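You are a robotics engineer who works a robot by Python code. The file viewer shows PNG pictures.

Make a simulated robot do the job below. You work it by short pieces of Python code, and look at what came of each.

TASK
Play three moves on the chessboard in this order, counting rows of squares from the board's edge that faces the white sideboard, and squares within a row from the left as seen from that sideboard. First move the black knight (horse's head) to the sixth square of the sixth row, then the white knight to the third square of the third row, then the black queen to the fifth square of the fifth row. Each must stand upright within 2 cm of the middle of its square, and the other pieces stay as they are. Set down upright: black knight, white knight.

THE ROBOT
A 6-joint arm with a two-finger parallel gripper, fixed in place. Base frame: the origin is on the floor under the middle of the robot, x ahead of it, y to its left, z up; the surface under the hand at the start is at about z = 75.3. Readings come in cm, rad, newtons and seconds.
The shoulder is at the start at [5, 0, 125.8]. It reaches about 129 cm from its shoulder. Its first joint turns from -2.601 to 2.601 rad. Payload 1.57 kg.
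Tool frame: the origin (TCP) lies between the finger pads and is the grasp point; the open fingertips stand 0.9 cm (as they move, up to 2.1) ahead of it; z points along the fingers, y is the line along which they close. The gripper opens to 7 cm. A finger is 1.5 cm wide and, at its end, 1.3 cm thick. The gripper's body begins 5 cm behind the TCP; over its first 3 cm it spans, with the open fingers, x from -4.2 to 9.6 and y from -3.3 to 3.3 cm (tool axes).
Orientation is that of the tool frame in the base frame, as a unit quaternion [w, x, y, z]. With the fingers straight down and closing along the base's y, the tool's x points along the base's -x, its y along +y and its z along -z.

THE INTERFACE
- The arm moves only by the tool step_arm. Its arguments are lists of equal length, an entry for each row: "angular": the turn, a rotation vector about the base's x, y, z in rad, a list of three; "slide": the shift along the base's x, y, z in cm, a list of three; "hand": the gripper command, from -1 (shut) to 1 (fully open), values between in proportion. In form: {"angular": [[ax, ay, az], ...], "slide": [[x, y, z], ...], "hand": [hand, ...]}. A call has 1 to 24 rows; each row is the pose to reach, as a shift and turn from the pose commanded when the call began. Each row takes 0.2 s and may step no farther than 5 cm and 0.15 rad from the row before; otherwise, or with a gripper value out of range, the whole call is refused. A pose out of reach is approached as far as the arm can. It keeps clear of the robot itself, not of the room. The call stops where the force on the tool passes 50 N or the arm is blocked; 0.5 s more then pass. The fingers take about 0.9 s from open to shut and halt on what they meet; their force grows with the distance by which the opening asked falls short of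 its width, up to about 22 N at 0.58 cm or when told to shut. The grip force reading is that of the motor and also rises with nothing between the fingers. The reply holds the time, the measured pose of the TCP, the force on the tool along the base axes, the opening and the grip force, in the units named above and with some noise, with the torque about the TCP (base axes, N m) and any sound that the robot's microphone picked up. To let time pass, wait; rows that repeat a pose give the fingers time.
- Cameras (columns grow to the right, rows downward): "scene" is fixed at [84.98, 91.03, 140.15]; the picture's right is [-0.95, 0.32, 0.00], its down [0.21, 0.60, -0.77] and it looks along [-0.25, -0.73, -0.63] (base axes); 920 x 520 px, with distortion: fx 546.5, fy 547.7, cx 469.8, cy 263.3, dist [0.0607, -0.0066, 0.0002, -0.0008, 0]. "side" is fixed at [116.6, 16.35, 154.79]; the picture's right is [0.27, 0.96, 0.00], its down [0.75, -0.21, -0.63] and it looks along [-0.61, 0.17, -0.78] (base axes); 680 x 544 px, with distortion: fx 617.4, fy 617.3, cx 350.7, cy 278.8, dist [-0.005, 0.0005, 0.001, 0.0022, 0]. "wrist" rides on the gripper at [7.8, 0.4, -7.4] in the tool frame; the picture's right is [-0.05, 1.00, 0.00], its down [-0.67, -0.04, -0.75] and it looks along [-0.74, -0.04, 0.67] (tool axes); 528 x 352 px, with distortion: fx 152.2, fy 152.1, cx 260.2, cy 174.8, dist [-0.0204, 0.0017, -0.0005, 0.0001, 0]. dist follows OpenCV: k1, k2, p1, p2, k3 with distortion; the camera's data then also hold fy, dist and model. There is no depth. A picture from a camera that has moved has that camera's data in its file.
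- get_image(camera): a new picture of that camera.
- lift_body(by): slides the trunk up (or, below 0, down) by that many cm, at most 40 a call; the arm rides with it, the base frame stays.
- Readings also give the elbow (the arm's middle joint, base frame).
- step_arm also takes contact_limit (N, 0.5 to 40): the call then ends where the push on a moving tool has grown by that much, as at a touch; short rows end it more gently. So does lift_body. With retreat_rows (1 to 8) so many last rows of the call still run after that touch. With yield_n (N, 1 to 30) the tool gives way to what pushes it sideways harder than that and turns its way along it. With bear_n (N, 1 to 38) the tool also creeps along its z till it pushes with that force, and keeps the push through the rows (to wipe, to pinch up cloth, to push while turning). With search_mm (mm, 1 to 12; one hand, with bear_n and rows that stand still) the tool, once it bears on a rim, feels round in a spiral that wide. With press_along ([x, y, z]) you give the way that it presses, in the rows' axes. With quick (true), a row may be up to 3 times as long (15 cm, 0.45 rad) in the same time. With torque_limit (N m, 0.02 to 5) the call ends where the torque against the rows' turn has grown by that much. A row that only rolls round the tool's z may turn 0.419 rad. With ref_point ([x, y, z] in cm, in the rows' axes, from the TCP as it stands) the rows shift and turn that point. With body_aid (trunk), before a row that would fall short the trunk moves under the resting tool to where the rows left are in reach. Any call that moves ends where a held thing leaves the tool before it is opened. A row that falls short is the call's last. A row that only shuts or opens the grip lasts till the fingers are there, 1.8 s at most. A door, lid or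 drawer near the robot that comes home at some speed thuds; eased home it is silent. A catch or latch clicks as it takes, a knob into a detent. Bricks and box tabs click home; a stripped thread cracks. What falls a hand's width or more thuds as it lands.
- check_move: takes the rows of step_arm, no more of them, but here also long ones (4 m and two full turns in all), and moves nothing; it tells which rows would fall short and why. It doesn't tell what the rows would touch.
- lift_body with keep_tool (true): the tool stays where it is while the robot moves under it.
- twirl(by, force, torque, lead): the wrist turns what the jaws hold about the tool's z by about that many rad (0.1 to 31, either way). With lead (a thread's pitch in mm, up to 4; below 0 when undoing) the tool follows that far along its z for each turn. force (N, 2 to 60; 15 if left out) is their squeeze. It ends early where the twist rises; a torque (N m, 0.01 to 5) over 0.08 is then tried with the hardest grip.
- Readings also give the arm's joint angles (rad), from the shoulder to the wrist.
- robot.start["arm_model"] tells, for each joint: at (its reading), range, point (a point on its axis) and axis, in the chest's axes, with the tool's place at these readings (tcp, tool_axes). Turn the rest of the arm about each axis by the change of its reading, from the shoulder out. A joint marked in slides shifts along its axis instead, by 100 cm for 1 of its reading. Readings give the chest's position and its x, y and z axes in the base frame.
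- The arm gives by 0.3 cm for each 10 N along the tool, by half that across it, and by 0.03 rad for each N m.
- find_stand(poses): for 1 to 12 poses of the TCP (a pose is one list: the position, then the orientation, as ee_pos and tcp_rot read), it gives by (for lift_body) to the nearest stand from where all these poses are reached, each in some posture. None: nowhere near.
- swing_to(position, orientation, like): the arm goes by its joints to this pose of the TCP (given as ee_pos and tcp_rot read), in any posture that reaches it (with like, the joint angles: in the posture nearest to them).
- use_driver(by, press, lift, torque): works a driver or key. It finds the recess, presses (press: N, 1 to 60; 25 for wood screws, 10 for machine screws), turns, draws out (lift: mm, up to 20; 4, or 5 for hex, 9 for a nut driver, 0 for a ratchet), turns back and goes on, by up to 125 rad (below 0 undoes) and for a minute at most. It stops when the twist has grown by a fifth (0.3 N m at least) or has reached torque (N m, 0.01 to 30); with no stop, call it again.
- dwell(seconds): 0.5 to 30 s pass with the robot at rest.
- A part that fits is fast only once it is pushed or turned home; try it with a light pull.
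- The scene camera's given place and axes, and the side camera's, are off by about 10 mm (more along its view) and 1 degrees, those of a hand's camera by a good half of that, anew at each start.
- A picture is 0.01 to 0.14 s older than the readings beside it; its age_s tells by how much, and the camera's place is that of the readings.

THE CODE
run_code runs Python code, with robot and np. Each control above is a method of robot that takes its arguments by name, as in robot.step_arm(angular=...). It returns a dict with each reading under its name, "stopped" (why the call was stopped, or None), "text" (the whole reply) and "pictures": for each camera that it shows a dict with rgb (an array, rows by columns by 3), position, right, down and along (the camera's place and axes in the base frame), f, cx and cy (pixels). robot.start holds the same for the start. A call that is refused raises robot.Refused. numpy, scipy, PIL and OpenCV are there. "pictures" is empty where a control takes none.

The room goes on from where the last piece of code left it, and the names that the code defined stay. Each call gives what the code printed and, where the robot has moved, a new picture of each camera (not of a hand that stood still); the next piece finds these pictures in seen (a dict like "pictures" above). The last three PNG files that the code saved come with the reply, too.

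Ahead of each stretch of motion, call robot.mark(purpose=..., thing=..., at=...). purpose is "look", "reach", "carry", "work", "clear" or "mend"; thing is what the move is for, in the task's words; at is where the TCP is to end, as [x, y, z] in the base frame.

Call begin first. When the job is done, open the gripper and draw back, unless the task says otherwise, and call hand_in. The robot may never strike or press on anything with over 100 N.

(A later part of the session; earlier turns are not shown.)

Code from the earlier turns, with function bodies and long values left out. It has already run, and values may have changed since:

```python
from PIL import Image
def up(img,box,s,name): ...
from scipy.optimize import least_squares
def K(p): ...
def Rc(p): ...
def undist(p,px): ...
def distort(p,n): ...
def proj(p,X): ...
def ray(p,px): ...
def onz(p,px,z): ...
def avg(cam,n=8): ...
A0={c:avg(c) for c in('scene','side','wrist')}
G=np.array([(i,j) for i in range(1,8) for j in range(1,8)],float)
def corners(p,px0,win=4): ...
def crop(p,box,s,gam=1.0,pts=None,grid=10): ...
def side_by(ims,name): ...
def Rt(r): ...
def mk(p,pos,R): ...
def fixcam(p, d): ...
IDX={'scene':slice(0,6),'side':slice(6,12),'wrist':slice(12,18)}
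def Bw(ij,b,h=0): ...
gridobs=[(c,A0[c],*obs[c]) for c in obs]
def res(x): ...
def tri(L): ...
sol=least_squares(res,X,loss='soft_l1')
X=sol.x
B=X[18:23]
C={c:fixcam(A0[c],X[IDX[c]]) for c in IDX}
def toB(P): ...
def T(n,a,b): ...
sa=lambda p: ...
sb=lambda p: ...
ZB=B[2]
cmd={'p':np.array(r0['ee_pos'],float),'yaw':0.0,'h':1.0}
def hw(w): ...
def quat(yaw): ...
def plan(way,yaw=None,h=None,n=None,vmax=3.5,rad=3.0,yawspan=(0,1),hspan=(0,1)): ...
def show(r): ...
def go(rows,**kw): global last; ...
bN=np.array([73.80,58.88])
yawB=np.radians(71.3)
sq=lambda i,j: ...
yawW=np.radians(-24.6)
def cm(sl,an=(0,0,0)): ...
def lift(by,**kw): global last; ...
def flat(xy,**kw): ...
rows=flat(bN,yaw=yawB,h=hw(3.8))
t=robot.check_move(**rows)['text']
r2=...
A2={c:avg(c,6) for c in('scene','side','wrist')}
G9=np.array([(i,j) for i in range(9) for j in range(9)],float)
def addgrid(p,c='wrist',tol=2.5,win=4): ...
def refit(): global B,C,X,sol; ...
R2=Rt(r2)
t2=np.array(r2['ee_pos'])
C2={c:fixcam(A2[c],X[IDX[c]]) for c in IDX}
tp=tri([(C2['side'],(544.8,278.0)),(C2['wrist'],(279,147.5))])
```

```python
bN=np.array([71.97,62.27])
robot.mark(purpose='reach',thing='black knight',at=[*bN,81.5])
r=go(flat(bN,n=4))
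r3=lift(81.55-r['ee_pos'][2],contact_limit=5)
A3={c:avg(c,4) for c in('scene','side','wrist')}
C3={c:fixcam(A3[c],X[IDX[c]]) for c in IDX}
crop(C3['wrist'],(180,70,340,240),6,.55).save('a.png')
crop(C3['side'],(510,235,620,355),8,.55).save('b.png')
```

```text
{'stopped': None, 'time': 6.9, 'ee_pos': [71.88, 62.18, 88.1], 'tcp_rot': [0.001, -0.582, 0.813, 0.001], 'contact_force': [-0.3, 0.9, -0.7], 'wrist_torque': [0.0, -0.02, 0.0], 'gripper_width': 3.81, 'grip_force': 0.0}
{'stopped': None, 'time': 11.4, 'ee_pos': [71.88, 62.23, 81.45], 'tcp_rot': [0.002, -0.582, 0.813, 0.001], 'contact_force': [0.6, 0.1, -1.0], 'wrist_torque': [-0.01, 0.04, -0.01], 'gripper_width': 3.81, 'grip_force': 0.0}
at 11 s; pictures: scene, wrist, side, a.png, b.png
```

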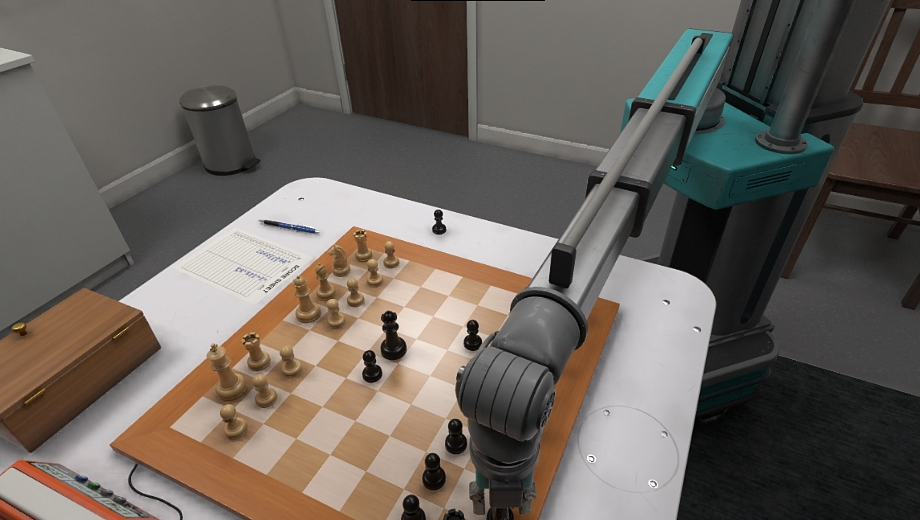

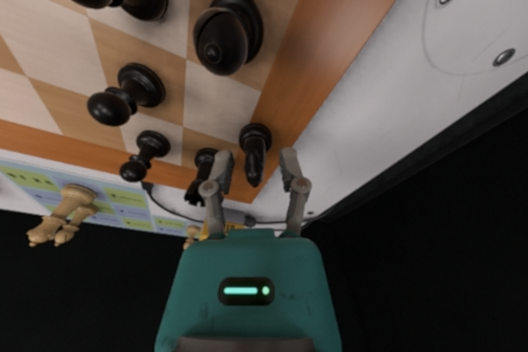

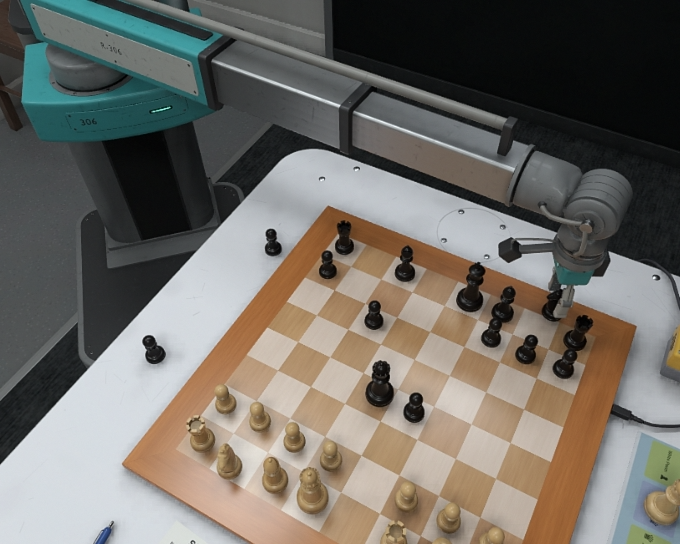

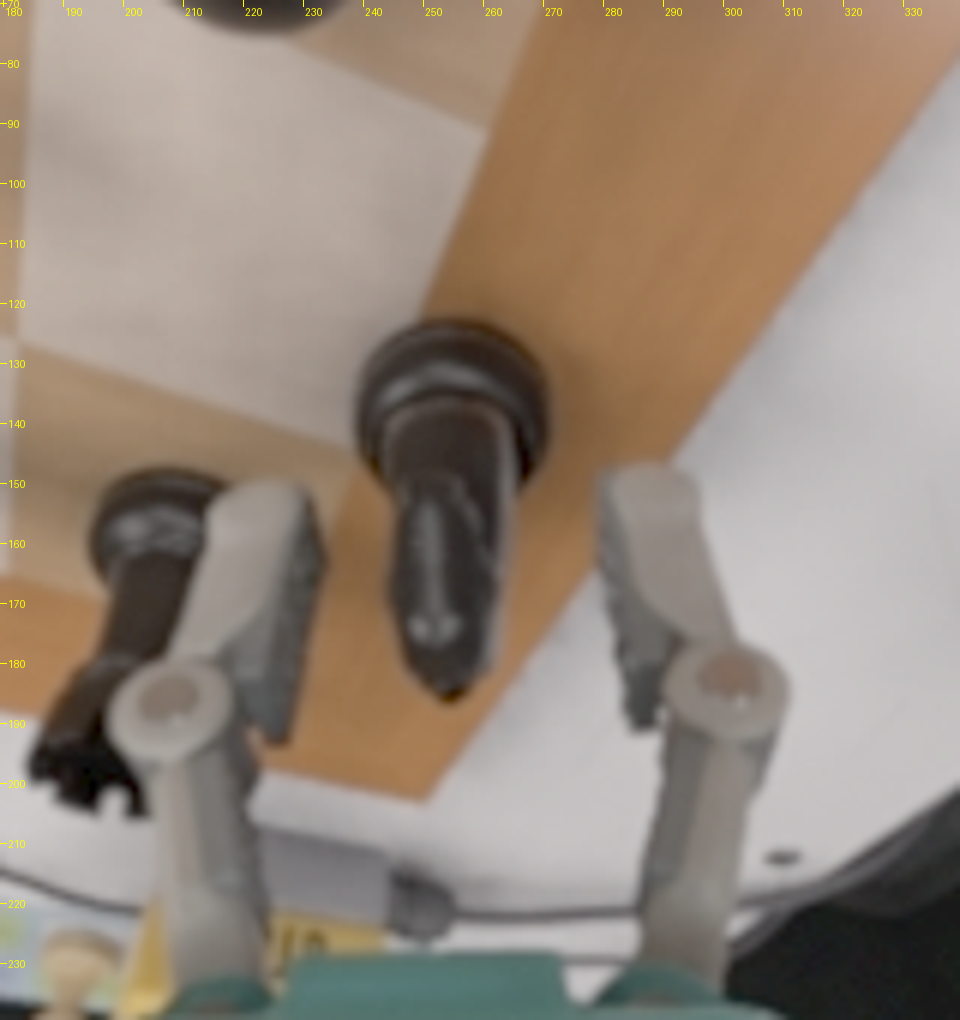

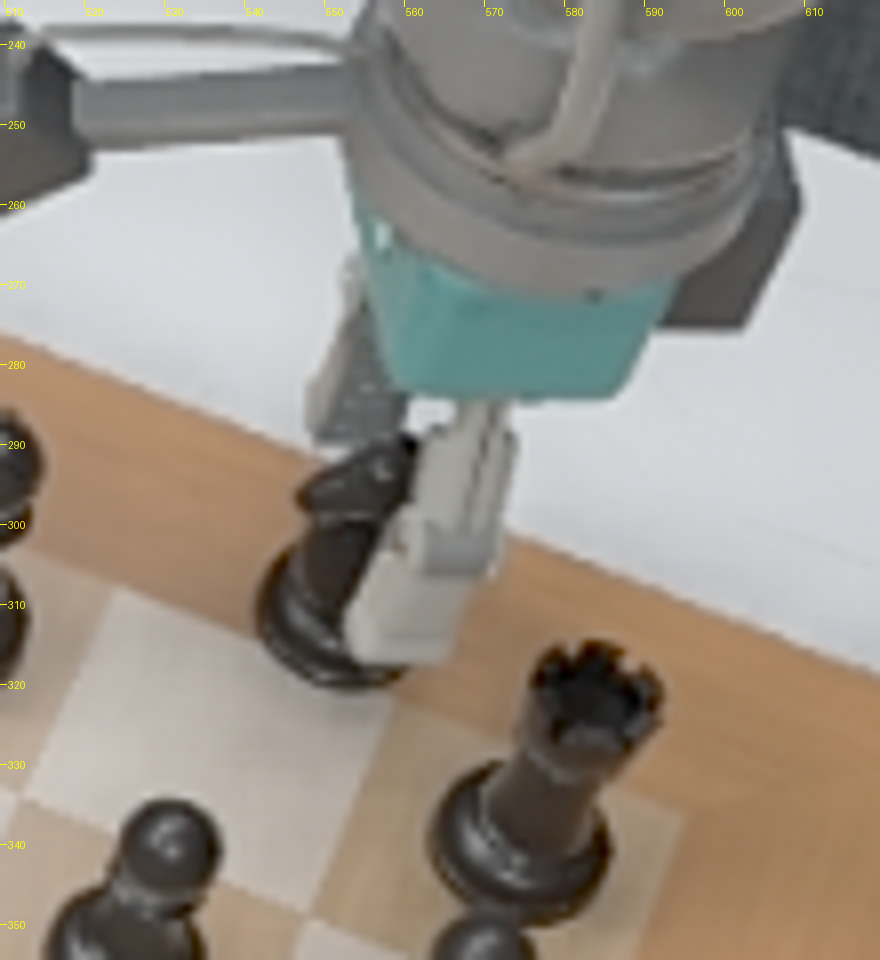

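```python
def grip(hs):
    return go(dict(angular=[[0,0,0]]*len(hs),slide=[[0,0,0]]*len(hs),hand=list(map(float,hs))))
rg=grip([hw(2.0),-1])
if 0.7<rg['gripper_width']<2.2:
    robot.mark(purpose='carry',thing='black knight',at=[*sq(6,6)[:2],81.5])
    r4=lift(7.5)
    A4={c:avg(c,4) for c in('scene','side','wrist')}
    C4={c:fixcam(A4[c],X[IDX[c]]) for c in IDX}
    crop(C4['wrist'],(180,70,340,240),6,.55).save('a.png')
    crop(C4['side'],(520,215,630,335),8,.55).save('b.png')
```

```text
{'stopped': None, 'time': 13.0, 'ee_pos': [71.9, 62.23, 81.45], 'tcp_rot': [0.002, -0.582, 0.813, 0.001], 'contact_force': [0.4, -0.2, -0.3], 'wrist_torque': [0.03, 0.0, 0.04], 'gripper_width': 1.6, 'grip_force': 22.5}
{'stopped': None, 'time': 14.4, 'ee_pos': [71.92, 62.29, 88.97], 'tcp_rot': [0.002, -0.582, 0.813, 0.001], 'contact_force': [-0.3, 0.5, 0.0], 'wrist_torque': [-0.04, -0.03, 0.02], 'gripper_width': 1.6, 'grip_force': 22.1}
at 14 s; pictures: scene, wrist, side, a.png, b.png
```

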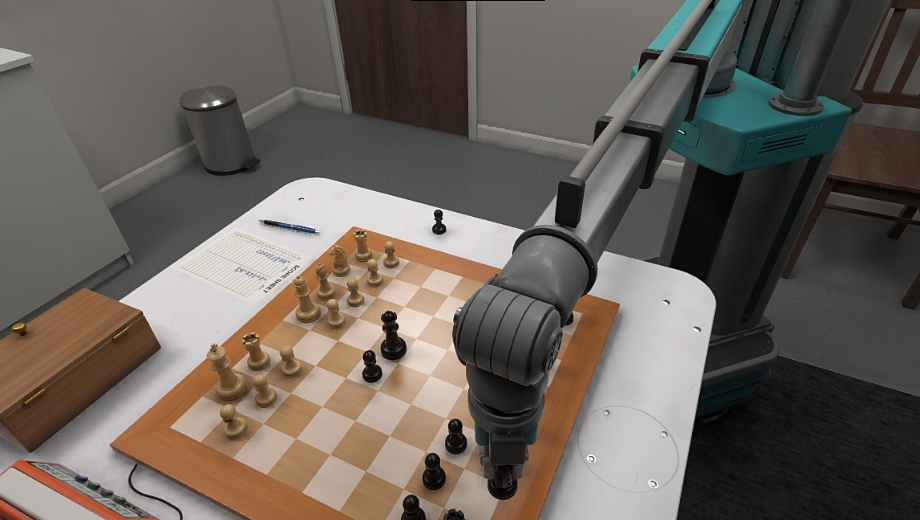

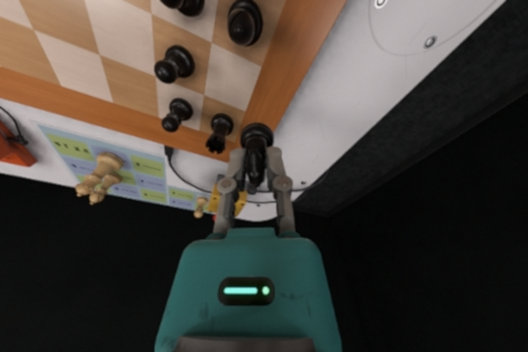

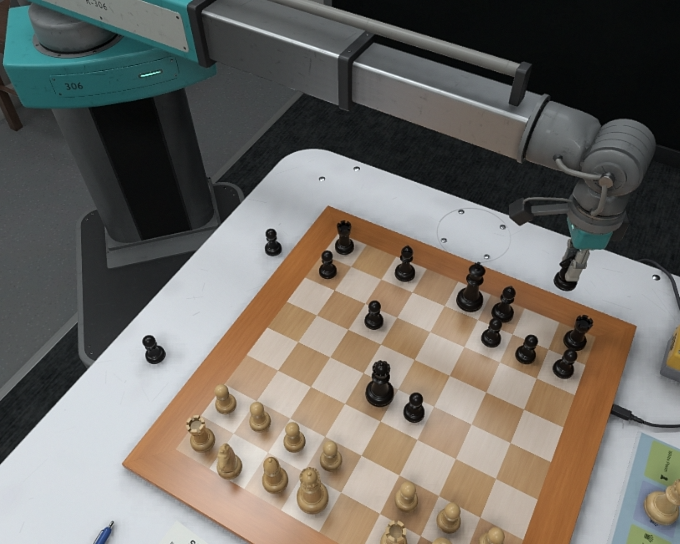

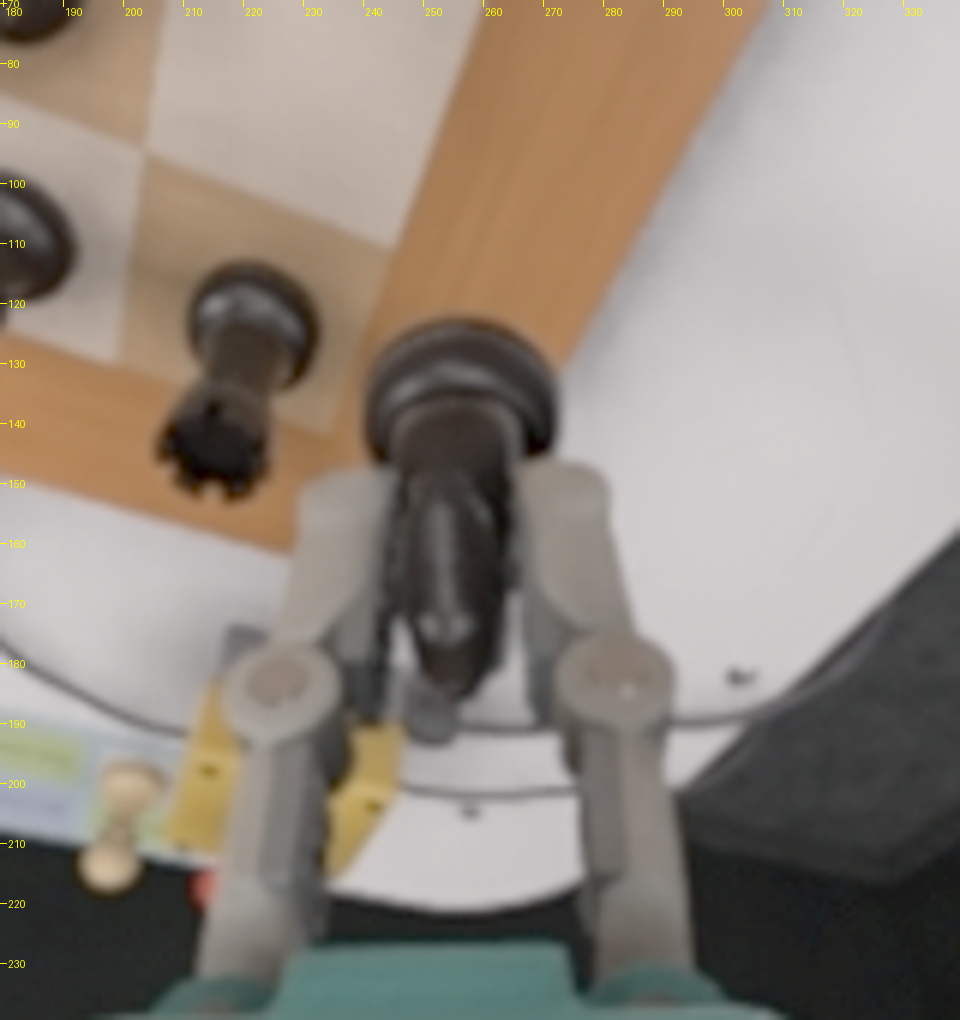

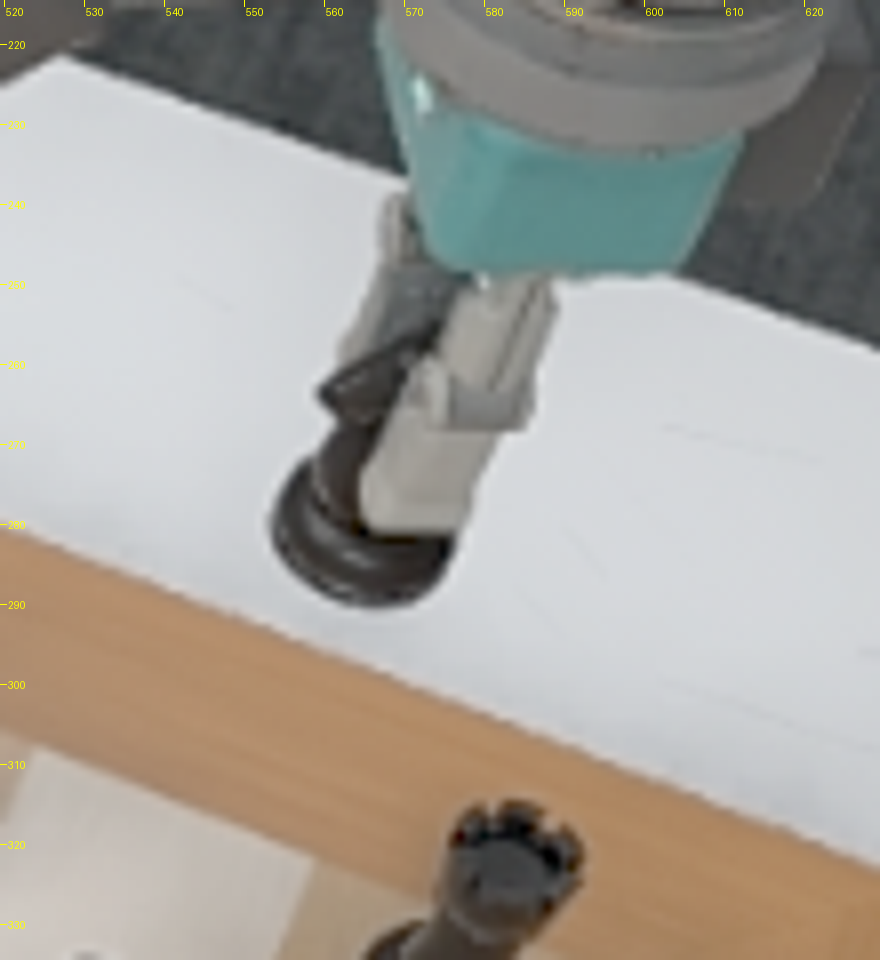

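```python
print('sideboard foot',onz(C['scene'],[(130,262),(0,340)],0))
tgt=sq(6,6)[:2]; print(tgt, rg['chest position'], r4['chest position'])
r=go(flat(tgt,vmax=2.8)); print(r['chest position'])
r5=lift(-7.55,contact_limit=4); print(r5['chest position'])
A5={c:avg(c,3) for c in('scene','side','wrist')}
C5={c:fixcam(A5[c],X[IDX[c]]) for c in IDX}
crop(C5['wrist'],(180,70,340,240),6,.55).save('a.png')
crop(C5['side'],(430,290,540,410),8,.55).save('b.png')
```

```text
sideboard foot [[ 158.536 -120.159    0.   ]
 [ 193.625  -88.366    0.   ]]
[77.819 47.093] [-0.02, -0.02, 100.09] [-0.04, -0.03, 107.6]
{'stopped': None, 'time': 16.7, 'ee_pos': [77.92, 47.02, 88.89], 'tcp_rot': [-0.001, -0.583, 0.812, 0.0], 'contact_force': [0.5, -1.4, -0.2], 'wrist_torque': [0.0, 0.03, 0.04], 'gripper_width': 1.6, 'grip_force': 21.8}
[-0.04, -0.04, 107.59]
{'stopped': 'the force on the tool changed by as much as was asked; the commanded pose is now the measured one', 'time': 22.1, 'ee_pos': [77.64, 47.08, 81.56], 'tcp_rot': [-0.001, -0.582, 0.813, 0.0], 'contact_force': [0.6, 0.2, 3.4], 'wrist_torque': [-0.02, -0.01, 0.02], 'gripper_width': 1.6, 'grip_force': 22.4}
time: 22.1
ee_pos: [77.64, 47.08, 81.56]
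tcp_rot: [-0.001, -0.582, 0.813, 0.0]
contact_force: [0.6, 0.2, 3.4]
wrist_torque: [-0.02, -0.01, 0.02]
gripper_width: 1.6
grip_force: 22.4
joint angles: [-0.574, 0.0, 0.194, 0.194, 0.0, -1.573, -0.668]
elbow: [69.64, 41.81, 99.88]
trunk travel left (down, up): [-49.3, 47.7]
chest position: [-0.03, -0.09, 100.04]
chest axes: [[1.0, 0.0001, 0.0002], [-0.0001, 1.0, 0.0001], [-0.0002, -0.0001, 1.0]]
stopped: the force on the tool changed by as much as was asked; the commanded pose is now the measured one
[-0.03, -0.09, 100.04]
at 22 s; pictures: scene, wrist, side, a.png, b.png
```

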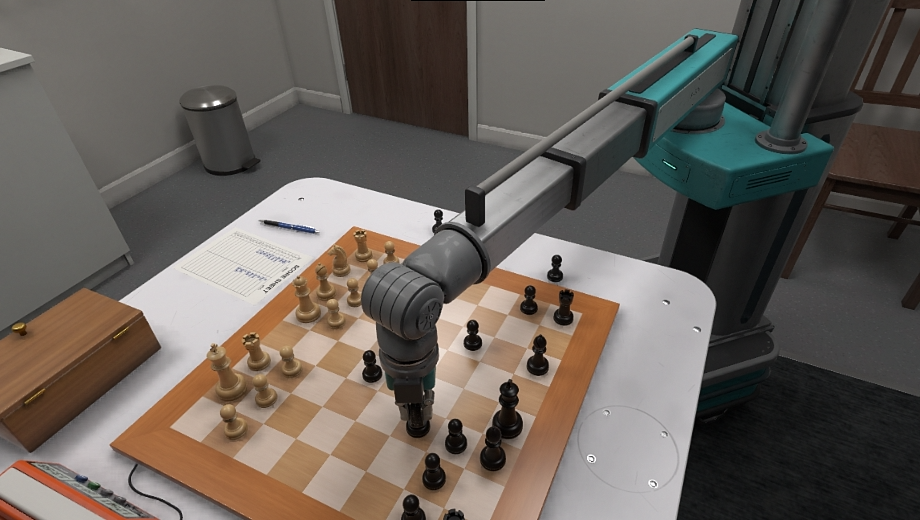

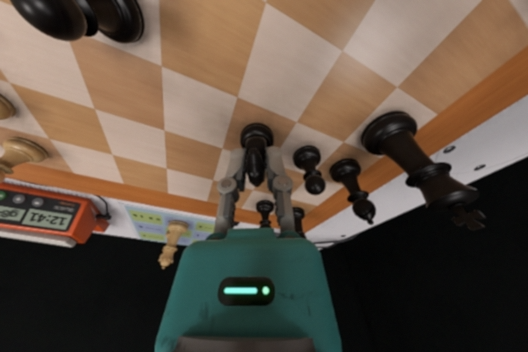

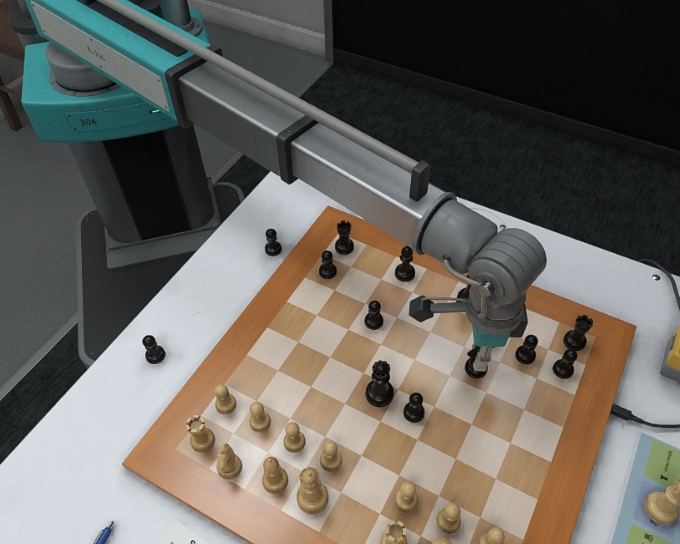

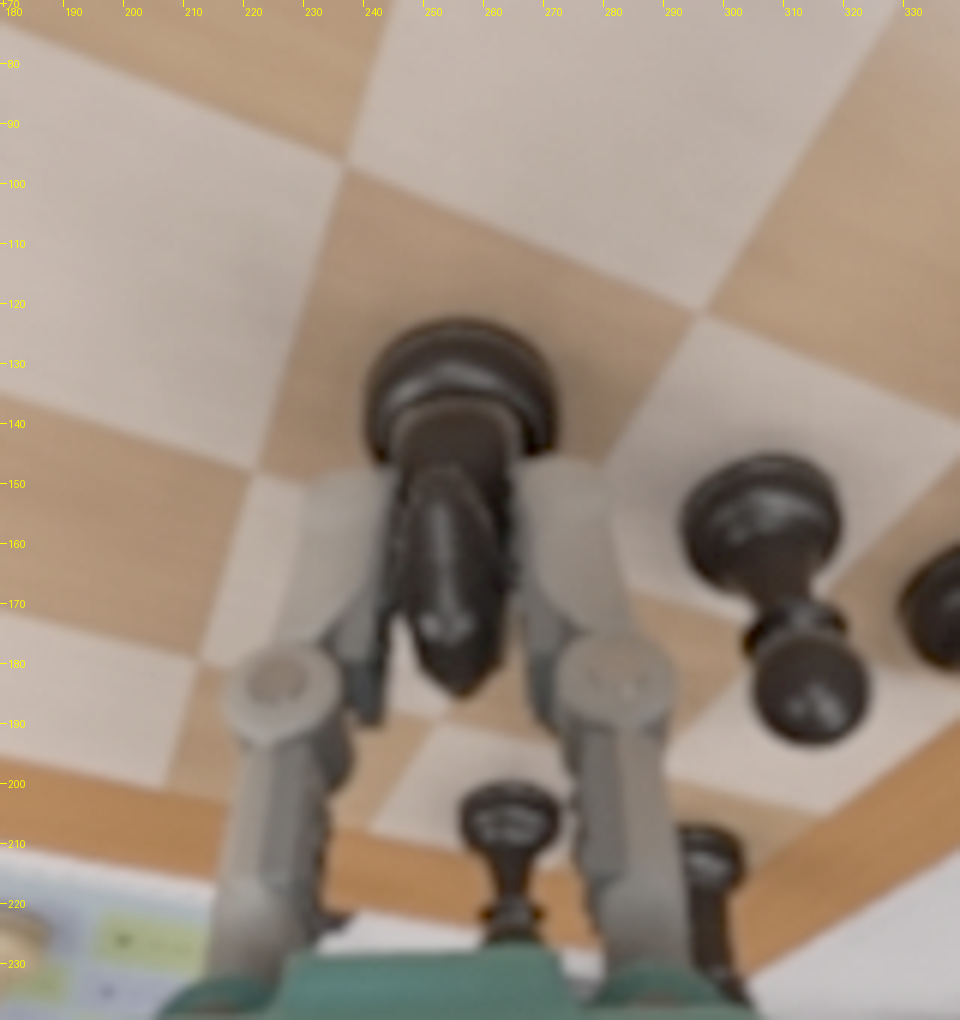

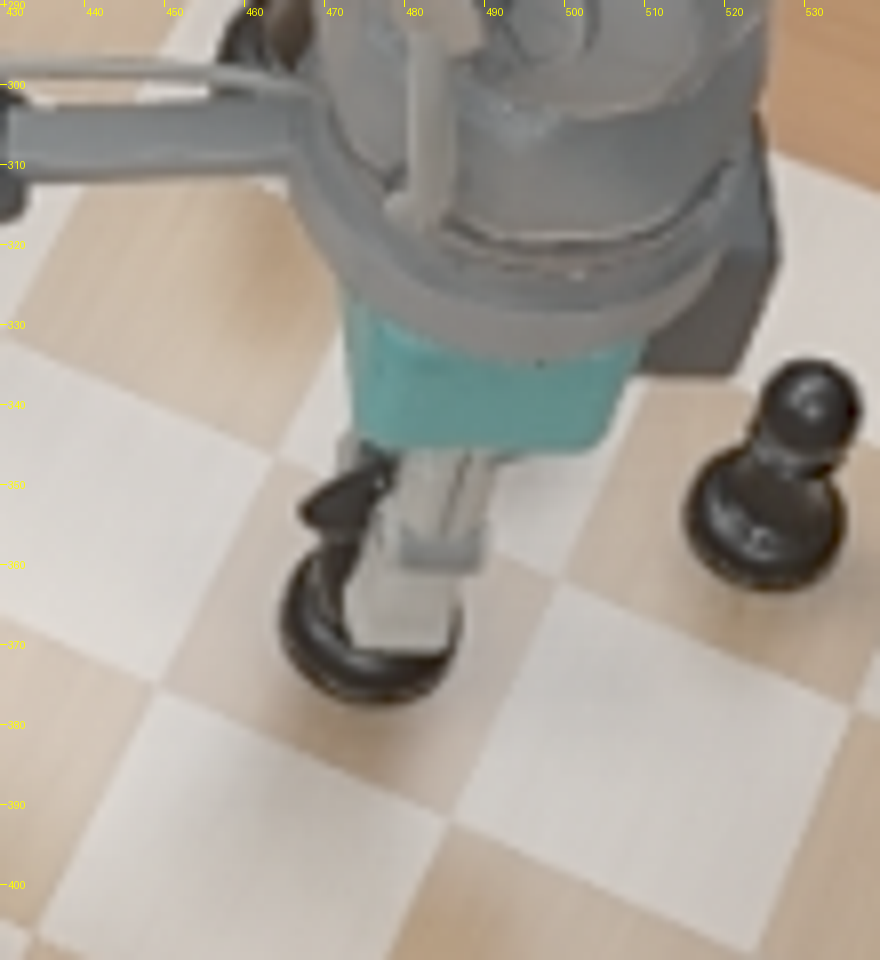

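```python
cmd['p']=np.array(r5['ee_pos'],float)
addgrid(A5['wrist']); refit()
wN=T('wN base',(340.8,268.5),(229,466))[:2]
robot.mark(purpose='clear',thing='black knight',at=[*cmd['p'][:2],88.8])
grip([hw(2.2),hw(3.7)])
r=lift(88.8-cmd['p'][2])
rows=flat(wN,yaw=yawW,vmax=3.5)
t=robot.check_move(**rows)['text']; print(len(rows['hand']),t)
if t.startswith('every') and not r['stopped']:
    robot.mark(purpose='reach',thing='white knight',at=[*wN,81.5])
    r6=go(rows)
    A6={c:avg(c,4) for c in('scene','side','wrist')}
    C6={c:fixcam(A6[c],X[IDX[c]]) for c in IDX}
    crop(C6['wrist'],(160,20,360,220),5,.9,proj(C6['wrist'],np.r_[Bw(G9[(G9[:,0]<5)&(G9[:,1]<4)],B),[[*wN,ZB+.6],[*wN,ZB+6]]])).save('a.png')
    crop(C6['side'],(430,290,540,410),8,.55).save('b.png')
```

```text
[[5.0, 5.0], [5.0, 6.0], [6.0, 2.0], [6.0, 3.0], [6.0, 4.0], [7.0, 3.0], [7.0, 4.0]] [[1.0, -2.1], [0.9, -1.8], [1.1, -2.0], [0.6, -1.9], [0.3, -1.8], [0.4, -1.6], [0.5, -1.2]]
[77.705 35.29  76.609  0.782  5.498] 53.29733837823236 [ 0.397 -0.037 -0.76  -0.006  0.007 -0.008]
wN base [82.174 10.702 77.178] [1.424 0.255 0.569] [array([-0.1,  0.1]), array([-0.1, -0.2])]
{'stopped': None, 'time': 23.8, 'ee_pos': [77.65, 47.09, 81.52], 'tcp_rot': [-0.001, -0.582, 0.813, 0.0], 'contact_force': [0.9, 0.2, 0.8], 'wrist_torque': [-0.04, 0.01, -0.04], 'gripper_width': 3.7, 'grip_force': 0.1}
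{'stopped': None, 'time': 25.2, 'ee_pos': [77.81, 47.14, 88.75], 'tcp_rot': [-0.001, -0.582, 0.813, 0.0], 'contact_force': [0.4, -0.3, 0.2], 'wrist_torque': [0.03, -0.02, -0.02], 'gripper_width': 3.7, 'grip_force': 0.0}
19 every row is in reach
{'stopped': None, 'time': 29.2, 'ee_pos': [82.25, 10.7, 88.75], 'tcp_rot': [0.001, 0.212, 0.977, 0.002], 'contact_force': [0.1, -0.2, 0.1], 'wrist_torque': [0.01, -0.01, 0.0], 'gripper_width': 3.7, 'grip_force': 0.1}
at 29 s; pictures: scene, wrist, side, a.png, b.png
```

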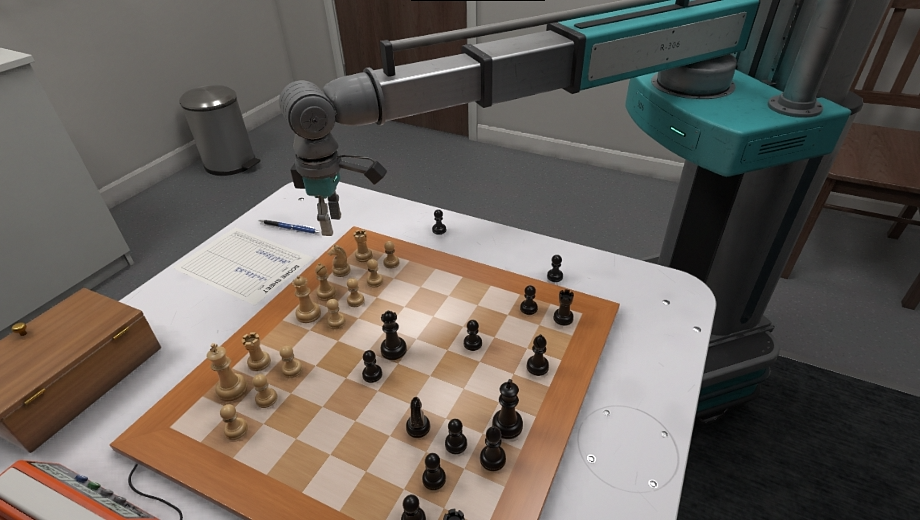

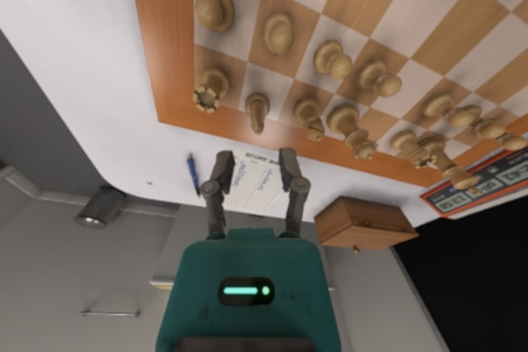

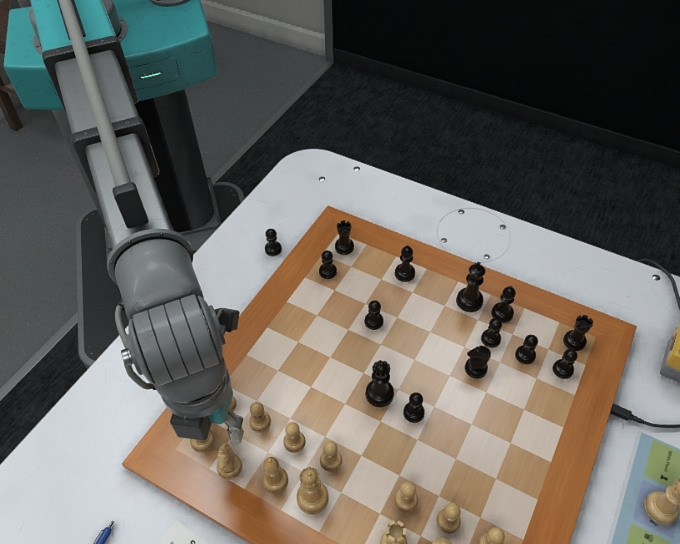

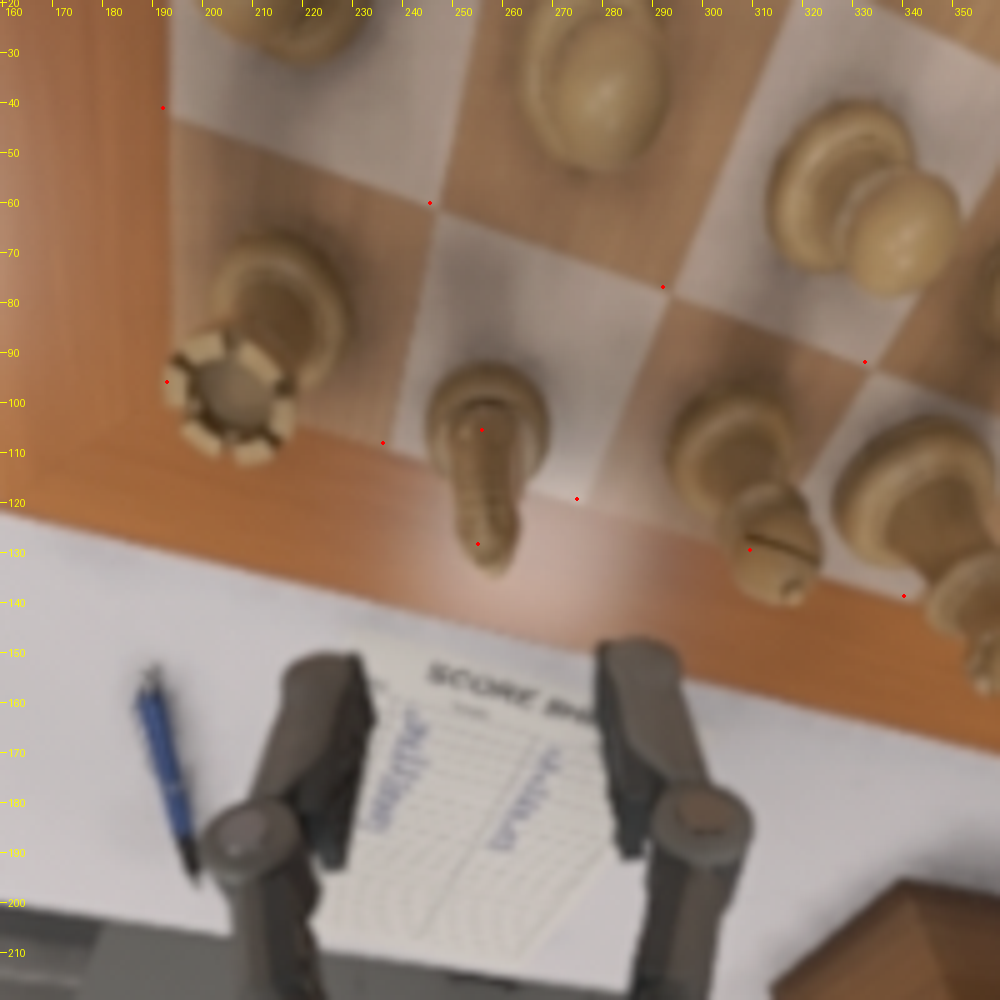

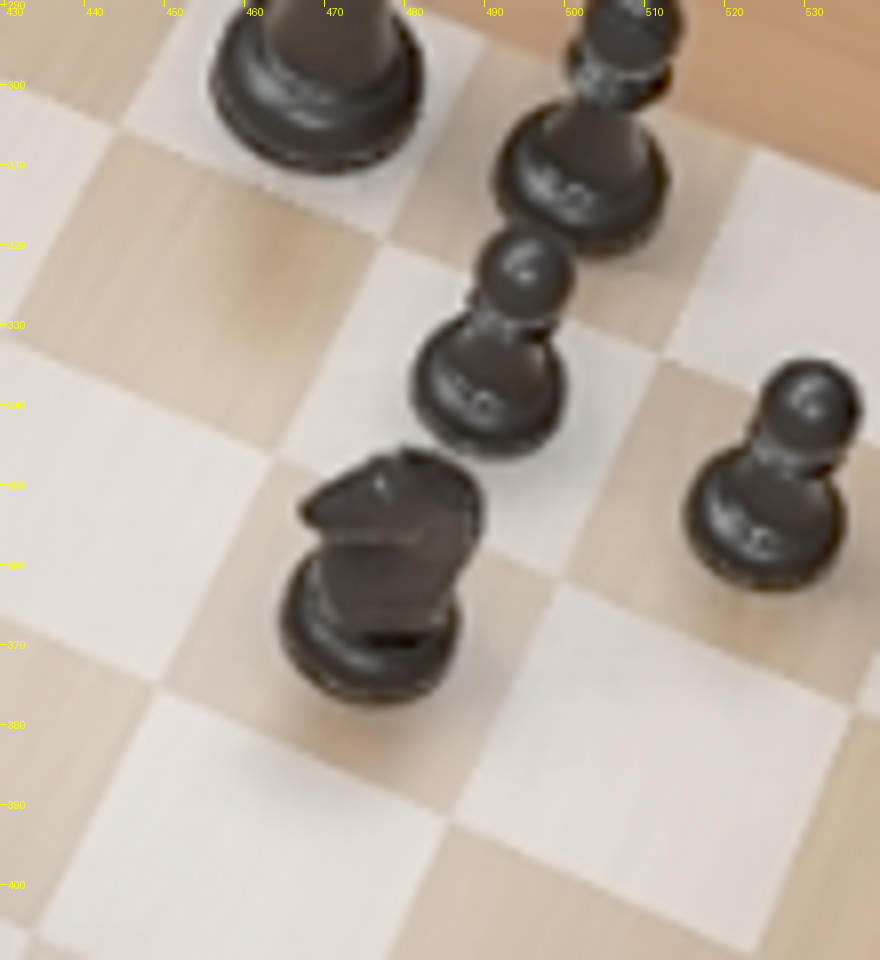

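```python
gridobs.pop(); refit()
addgrid(A6['wrist'],tol=3); refit()
wNp=T('wN base',(340.8,268.5),(229,466))
C6={c:fixcam(A6[c],X[IDX[c]]) for c in IDX}
R6=Rt(r6);t6=np.array(r6['ee_pos'])
print(R6.T@(wNp-t6), R6.T@(onz(C6['wrist'],(257.2,104.8),wNp[2])[0]-t6),cmd)
T('ear',(333.6,244.2),(221.5,450.5))
side_by([crop(C6['scene'],(305,195,365,285),10,1),crop(C6['side'],(195,410,265,490),11,1)],'b.png')
```

```text
[77.858 35.432 76.686  0.789  5.497] 40.143479233365696 [ 0.361 -0.101 -0.686 -0.001  0.003 -0.002]
[[1.0, 1.0], [2.0, 1.0], [2.0, 2.0], [3.0, 1.0], [4.0, 2.0], [5.0, 1.0], [5.0, 3.0], [6.0, 2.0], [7.0, 2.0]] [[-1.4, 0.0], [-1.1, 0.2], [-1.2, -0.1], [-0.8, 0.0], [-0.4, -0.2], [-0.0, 0.1], [0.3, -0.4], [0.4, -0.2], [0.6, 0.1]]
[77.81  35.379 76.705  0.788  5.498] 45.5789189019883 [ 0.42  -0.123 -0.706 -0.002  0.006 -0.002]
wN base [82.425 10.822 77.306] [1.426 0.255 0.601] [array([-0.1,  0.1]), array([-0.1, -0.2])]
[-0.096  0.134 11.445] [ 0.113  0.091 11.444] {'p': array([82.174, 10.702, 88.75 ]), 'yaw': -0.429350995990605, 'h': 0.05714285714285716}
ear [82.72  10.763 82.87 ] [1.456 0.209 6.166] [array([ 0., -0.]), array([0. , 0.1])]
at 29 s; pictures: b.png
```

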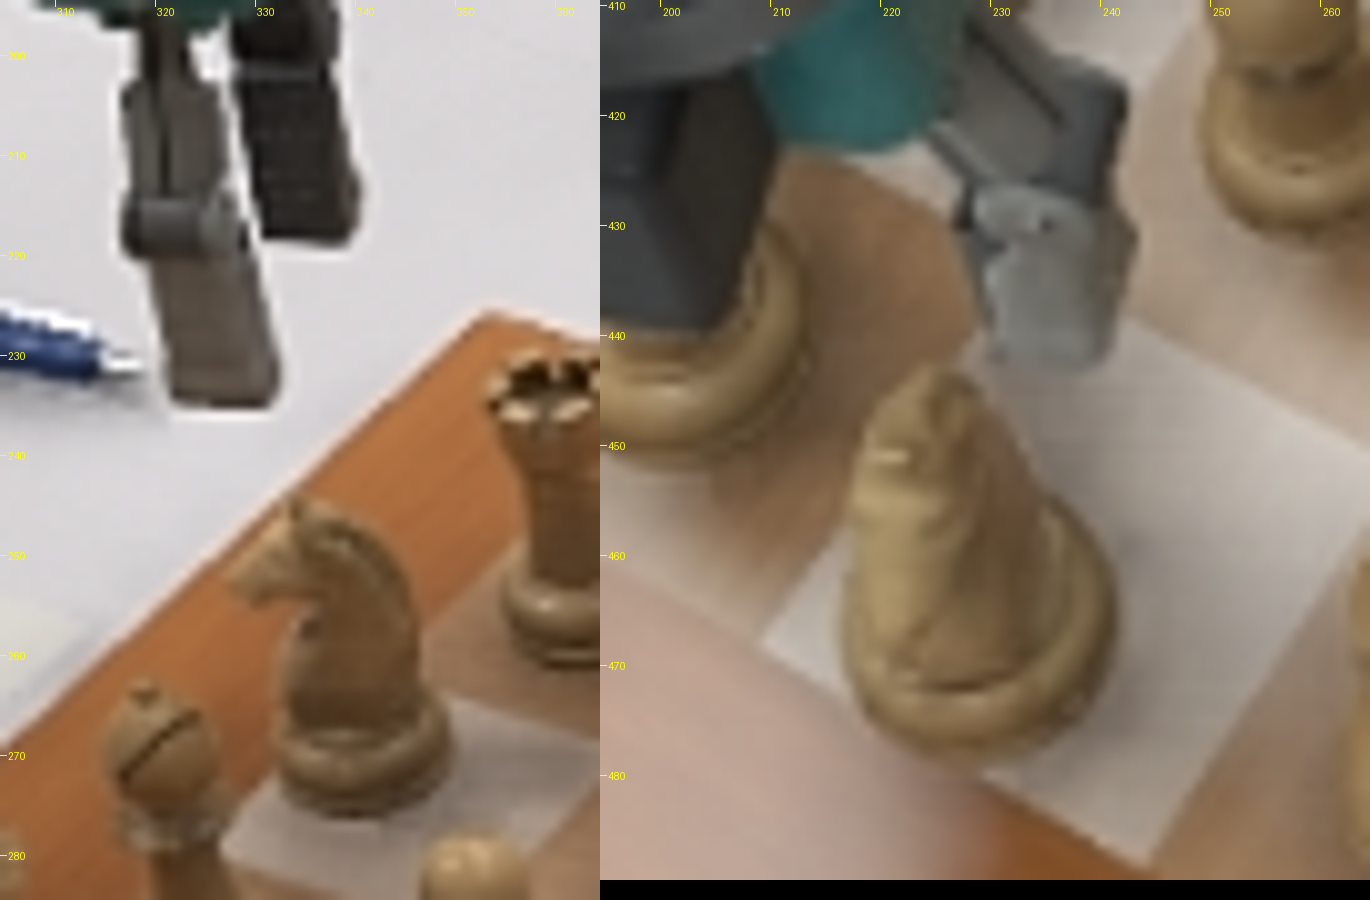

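```python
r7=lift(81.5-r6['ee_pos'][2],contact_limit=5)
A7={c:avg(c,3) for c in('scene','side','wrist')}
C7={c:fixcam(A7[c],X[IDX[c]]) for c in IDX}
crop(C7['wrist'],(180,70,340,240),6,.8).save('a.png')
crop(C7['scene'],(295,205,385,305),9,.9).save('b.png')
```

```text
{'stopped': None, 'time': 34.2, 'ee_pos': [82.28, 10.83, 81.47], 'tcp_rot': [0.001, 0.211, 0.977, 0.001], 'contact_force': [-0.4, -0.6, -0.2], 'wrist_torque': [-0.04, 0.0, 0.01], 'gripper_width': 3.7, 'grip_force': 0.2}
at 34 s; pictures: scene, wrist, side, a.png, b.png
```

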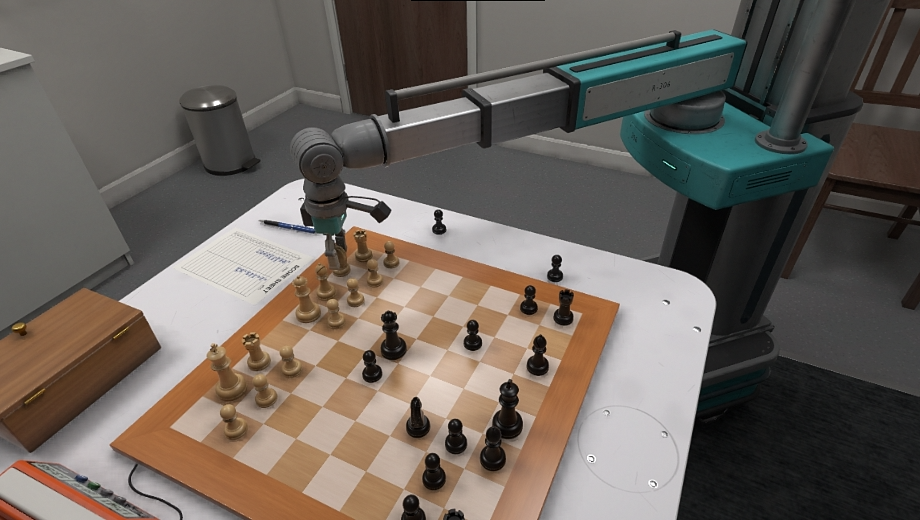

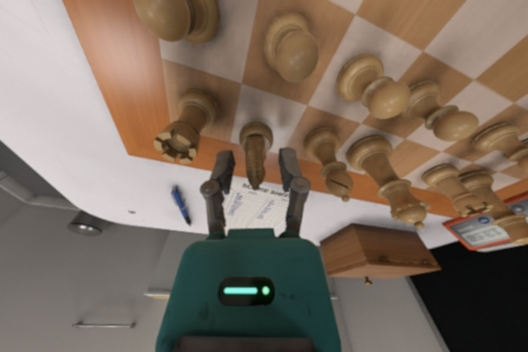

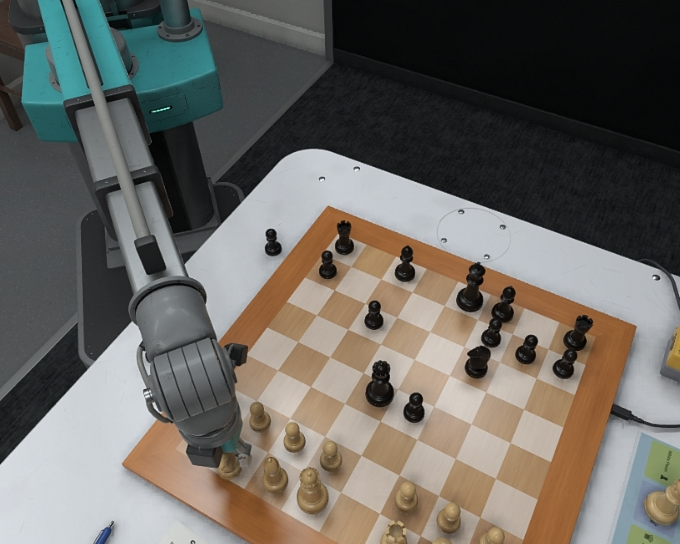

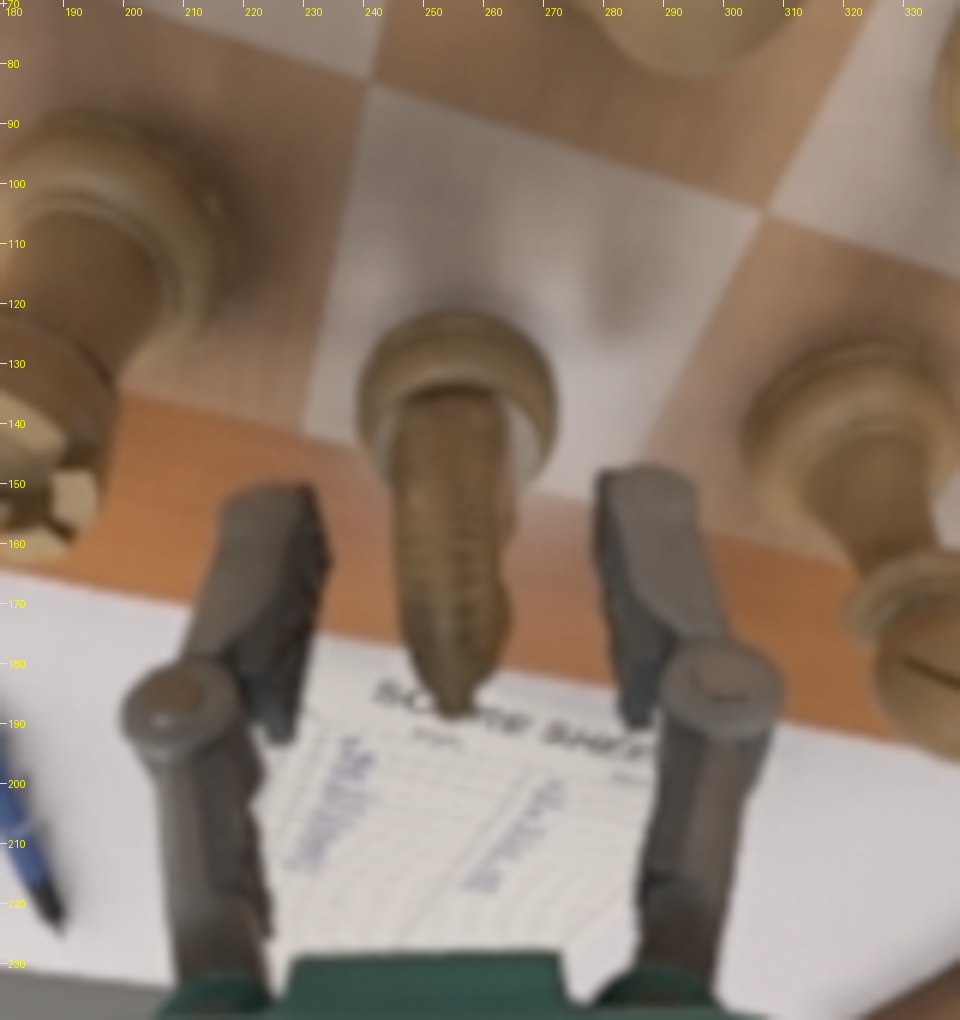

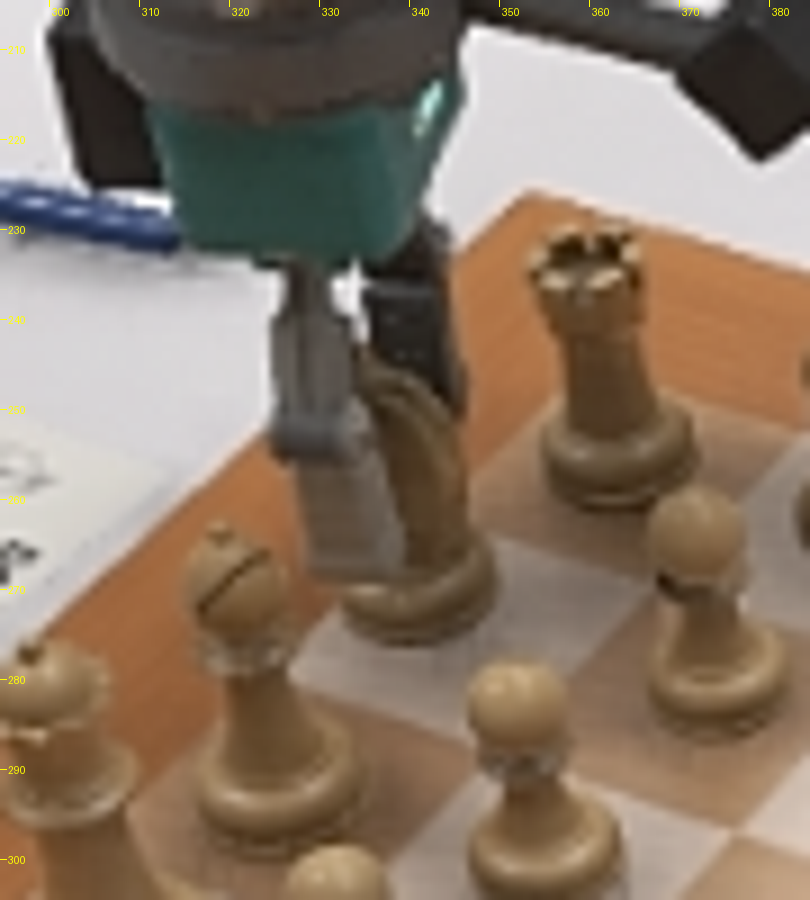

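```python
rg=grip([hw(2.0),-1]); print(rg['chest position'])
if 1.2<rg['gripper_width']<2.0:
    tgt=sq(3,3)[:2]; print(tgt)
    robot.mark(purpose='carry',thing='white knight',at=[*tgt,81.5])
    r=lift(7.5)
    if not r['stopped'] and r['gripper_width']>1.2:
        cmd['p']=np.array(r['ee_pos'],float)
        r8=go(flat(tgt,vmax=2.8)); print(r8['chest position'])
    A8={c:avg(c,3) for c in('scene','side','wrist')}
    C8={c:fixcam(A8[c],X[IDX[c]]) for c in IDX}
    crop(C8['wrist'],(180,70,340,240),6,.8).save('a.png')
    crop(C8['scene'],(335,205,435,345),7,.9).save('b.png')
```

```text
{'stopped': None, 'time': 35.8, 'ee_pos': [82.24, 10.81, 81.47], 'tcp_rot': [0.001, 0.211, 0.977, 0.001], 'contact_force': [-0.1, 0.4, -0.2], 'wrist_torque': [-0.03, 0.01, 0.01], 'gripper_width': 1.63, 'grip_force': 21.8}
[0.0, -0.03, 100.06]
[77.84  23.716]
{'stopped': None, 'time': 37.2, 'ee_pos': [82.28, 10.66, 88.85], 'tcp_rot': [0.001, 0.211, 0.977, 0.001], 'contact_force': [1.2, 0.2, -0.5], 'wrist_torque': [0.04, -0.02, 0.01], 'gripper_width': 1.63, 'grip_force': 22.5}
{'stopped': None, 'time': 39.2, 'ee_pos': [77.86, 23.69, 88.98], 'tcp_rot': [0.001, 0.211, 0.977, 0.001], 'contact_force': [0.3, 1.4, -0.4], 'wrist_torque': [0.03, 0.0, 0.01], 'gripper_width': 1.63, 'grip_force': 21.9}
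[0.07, -0.03, 107.6]
at 39 s; pictures: scene, wrist, side, a.png, b.png
```

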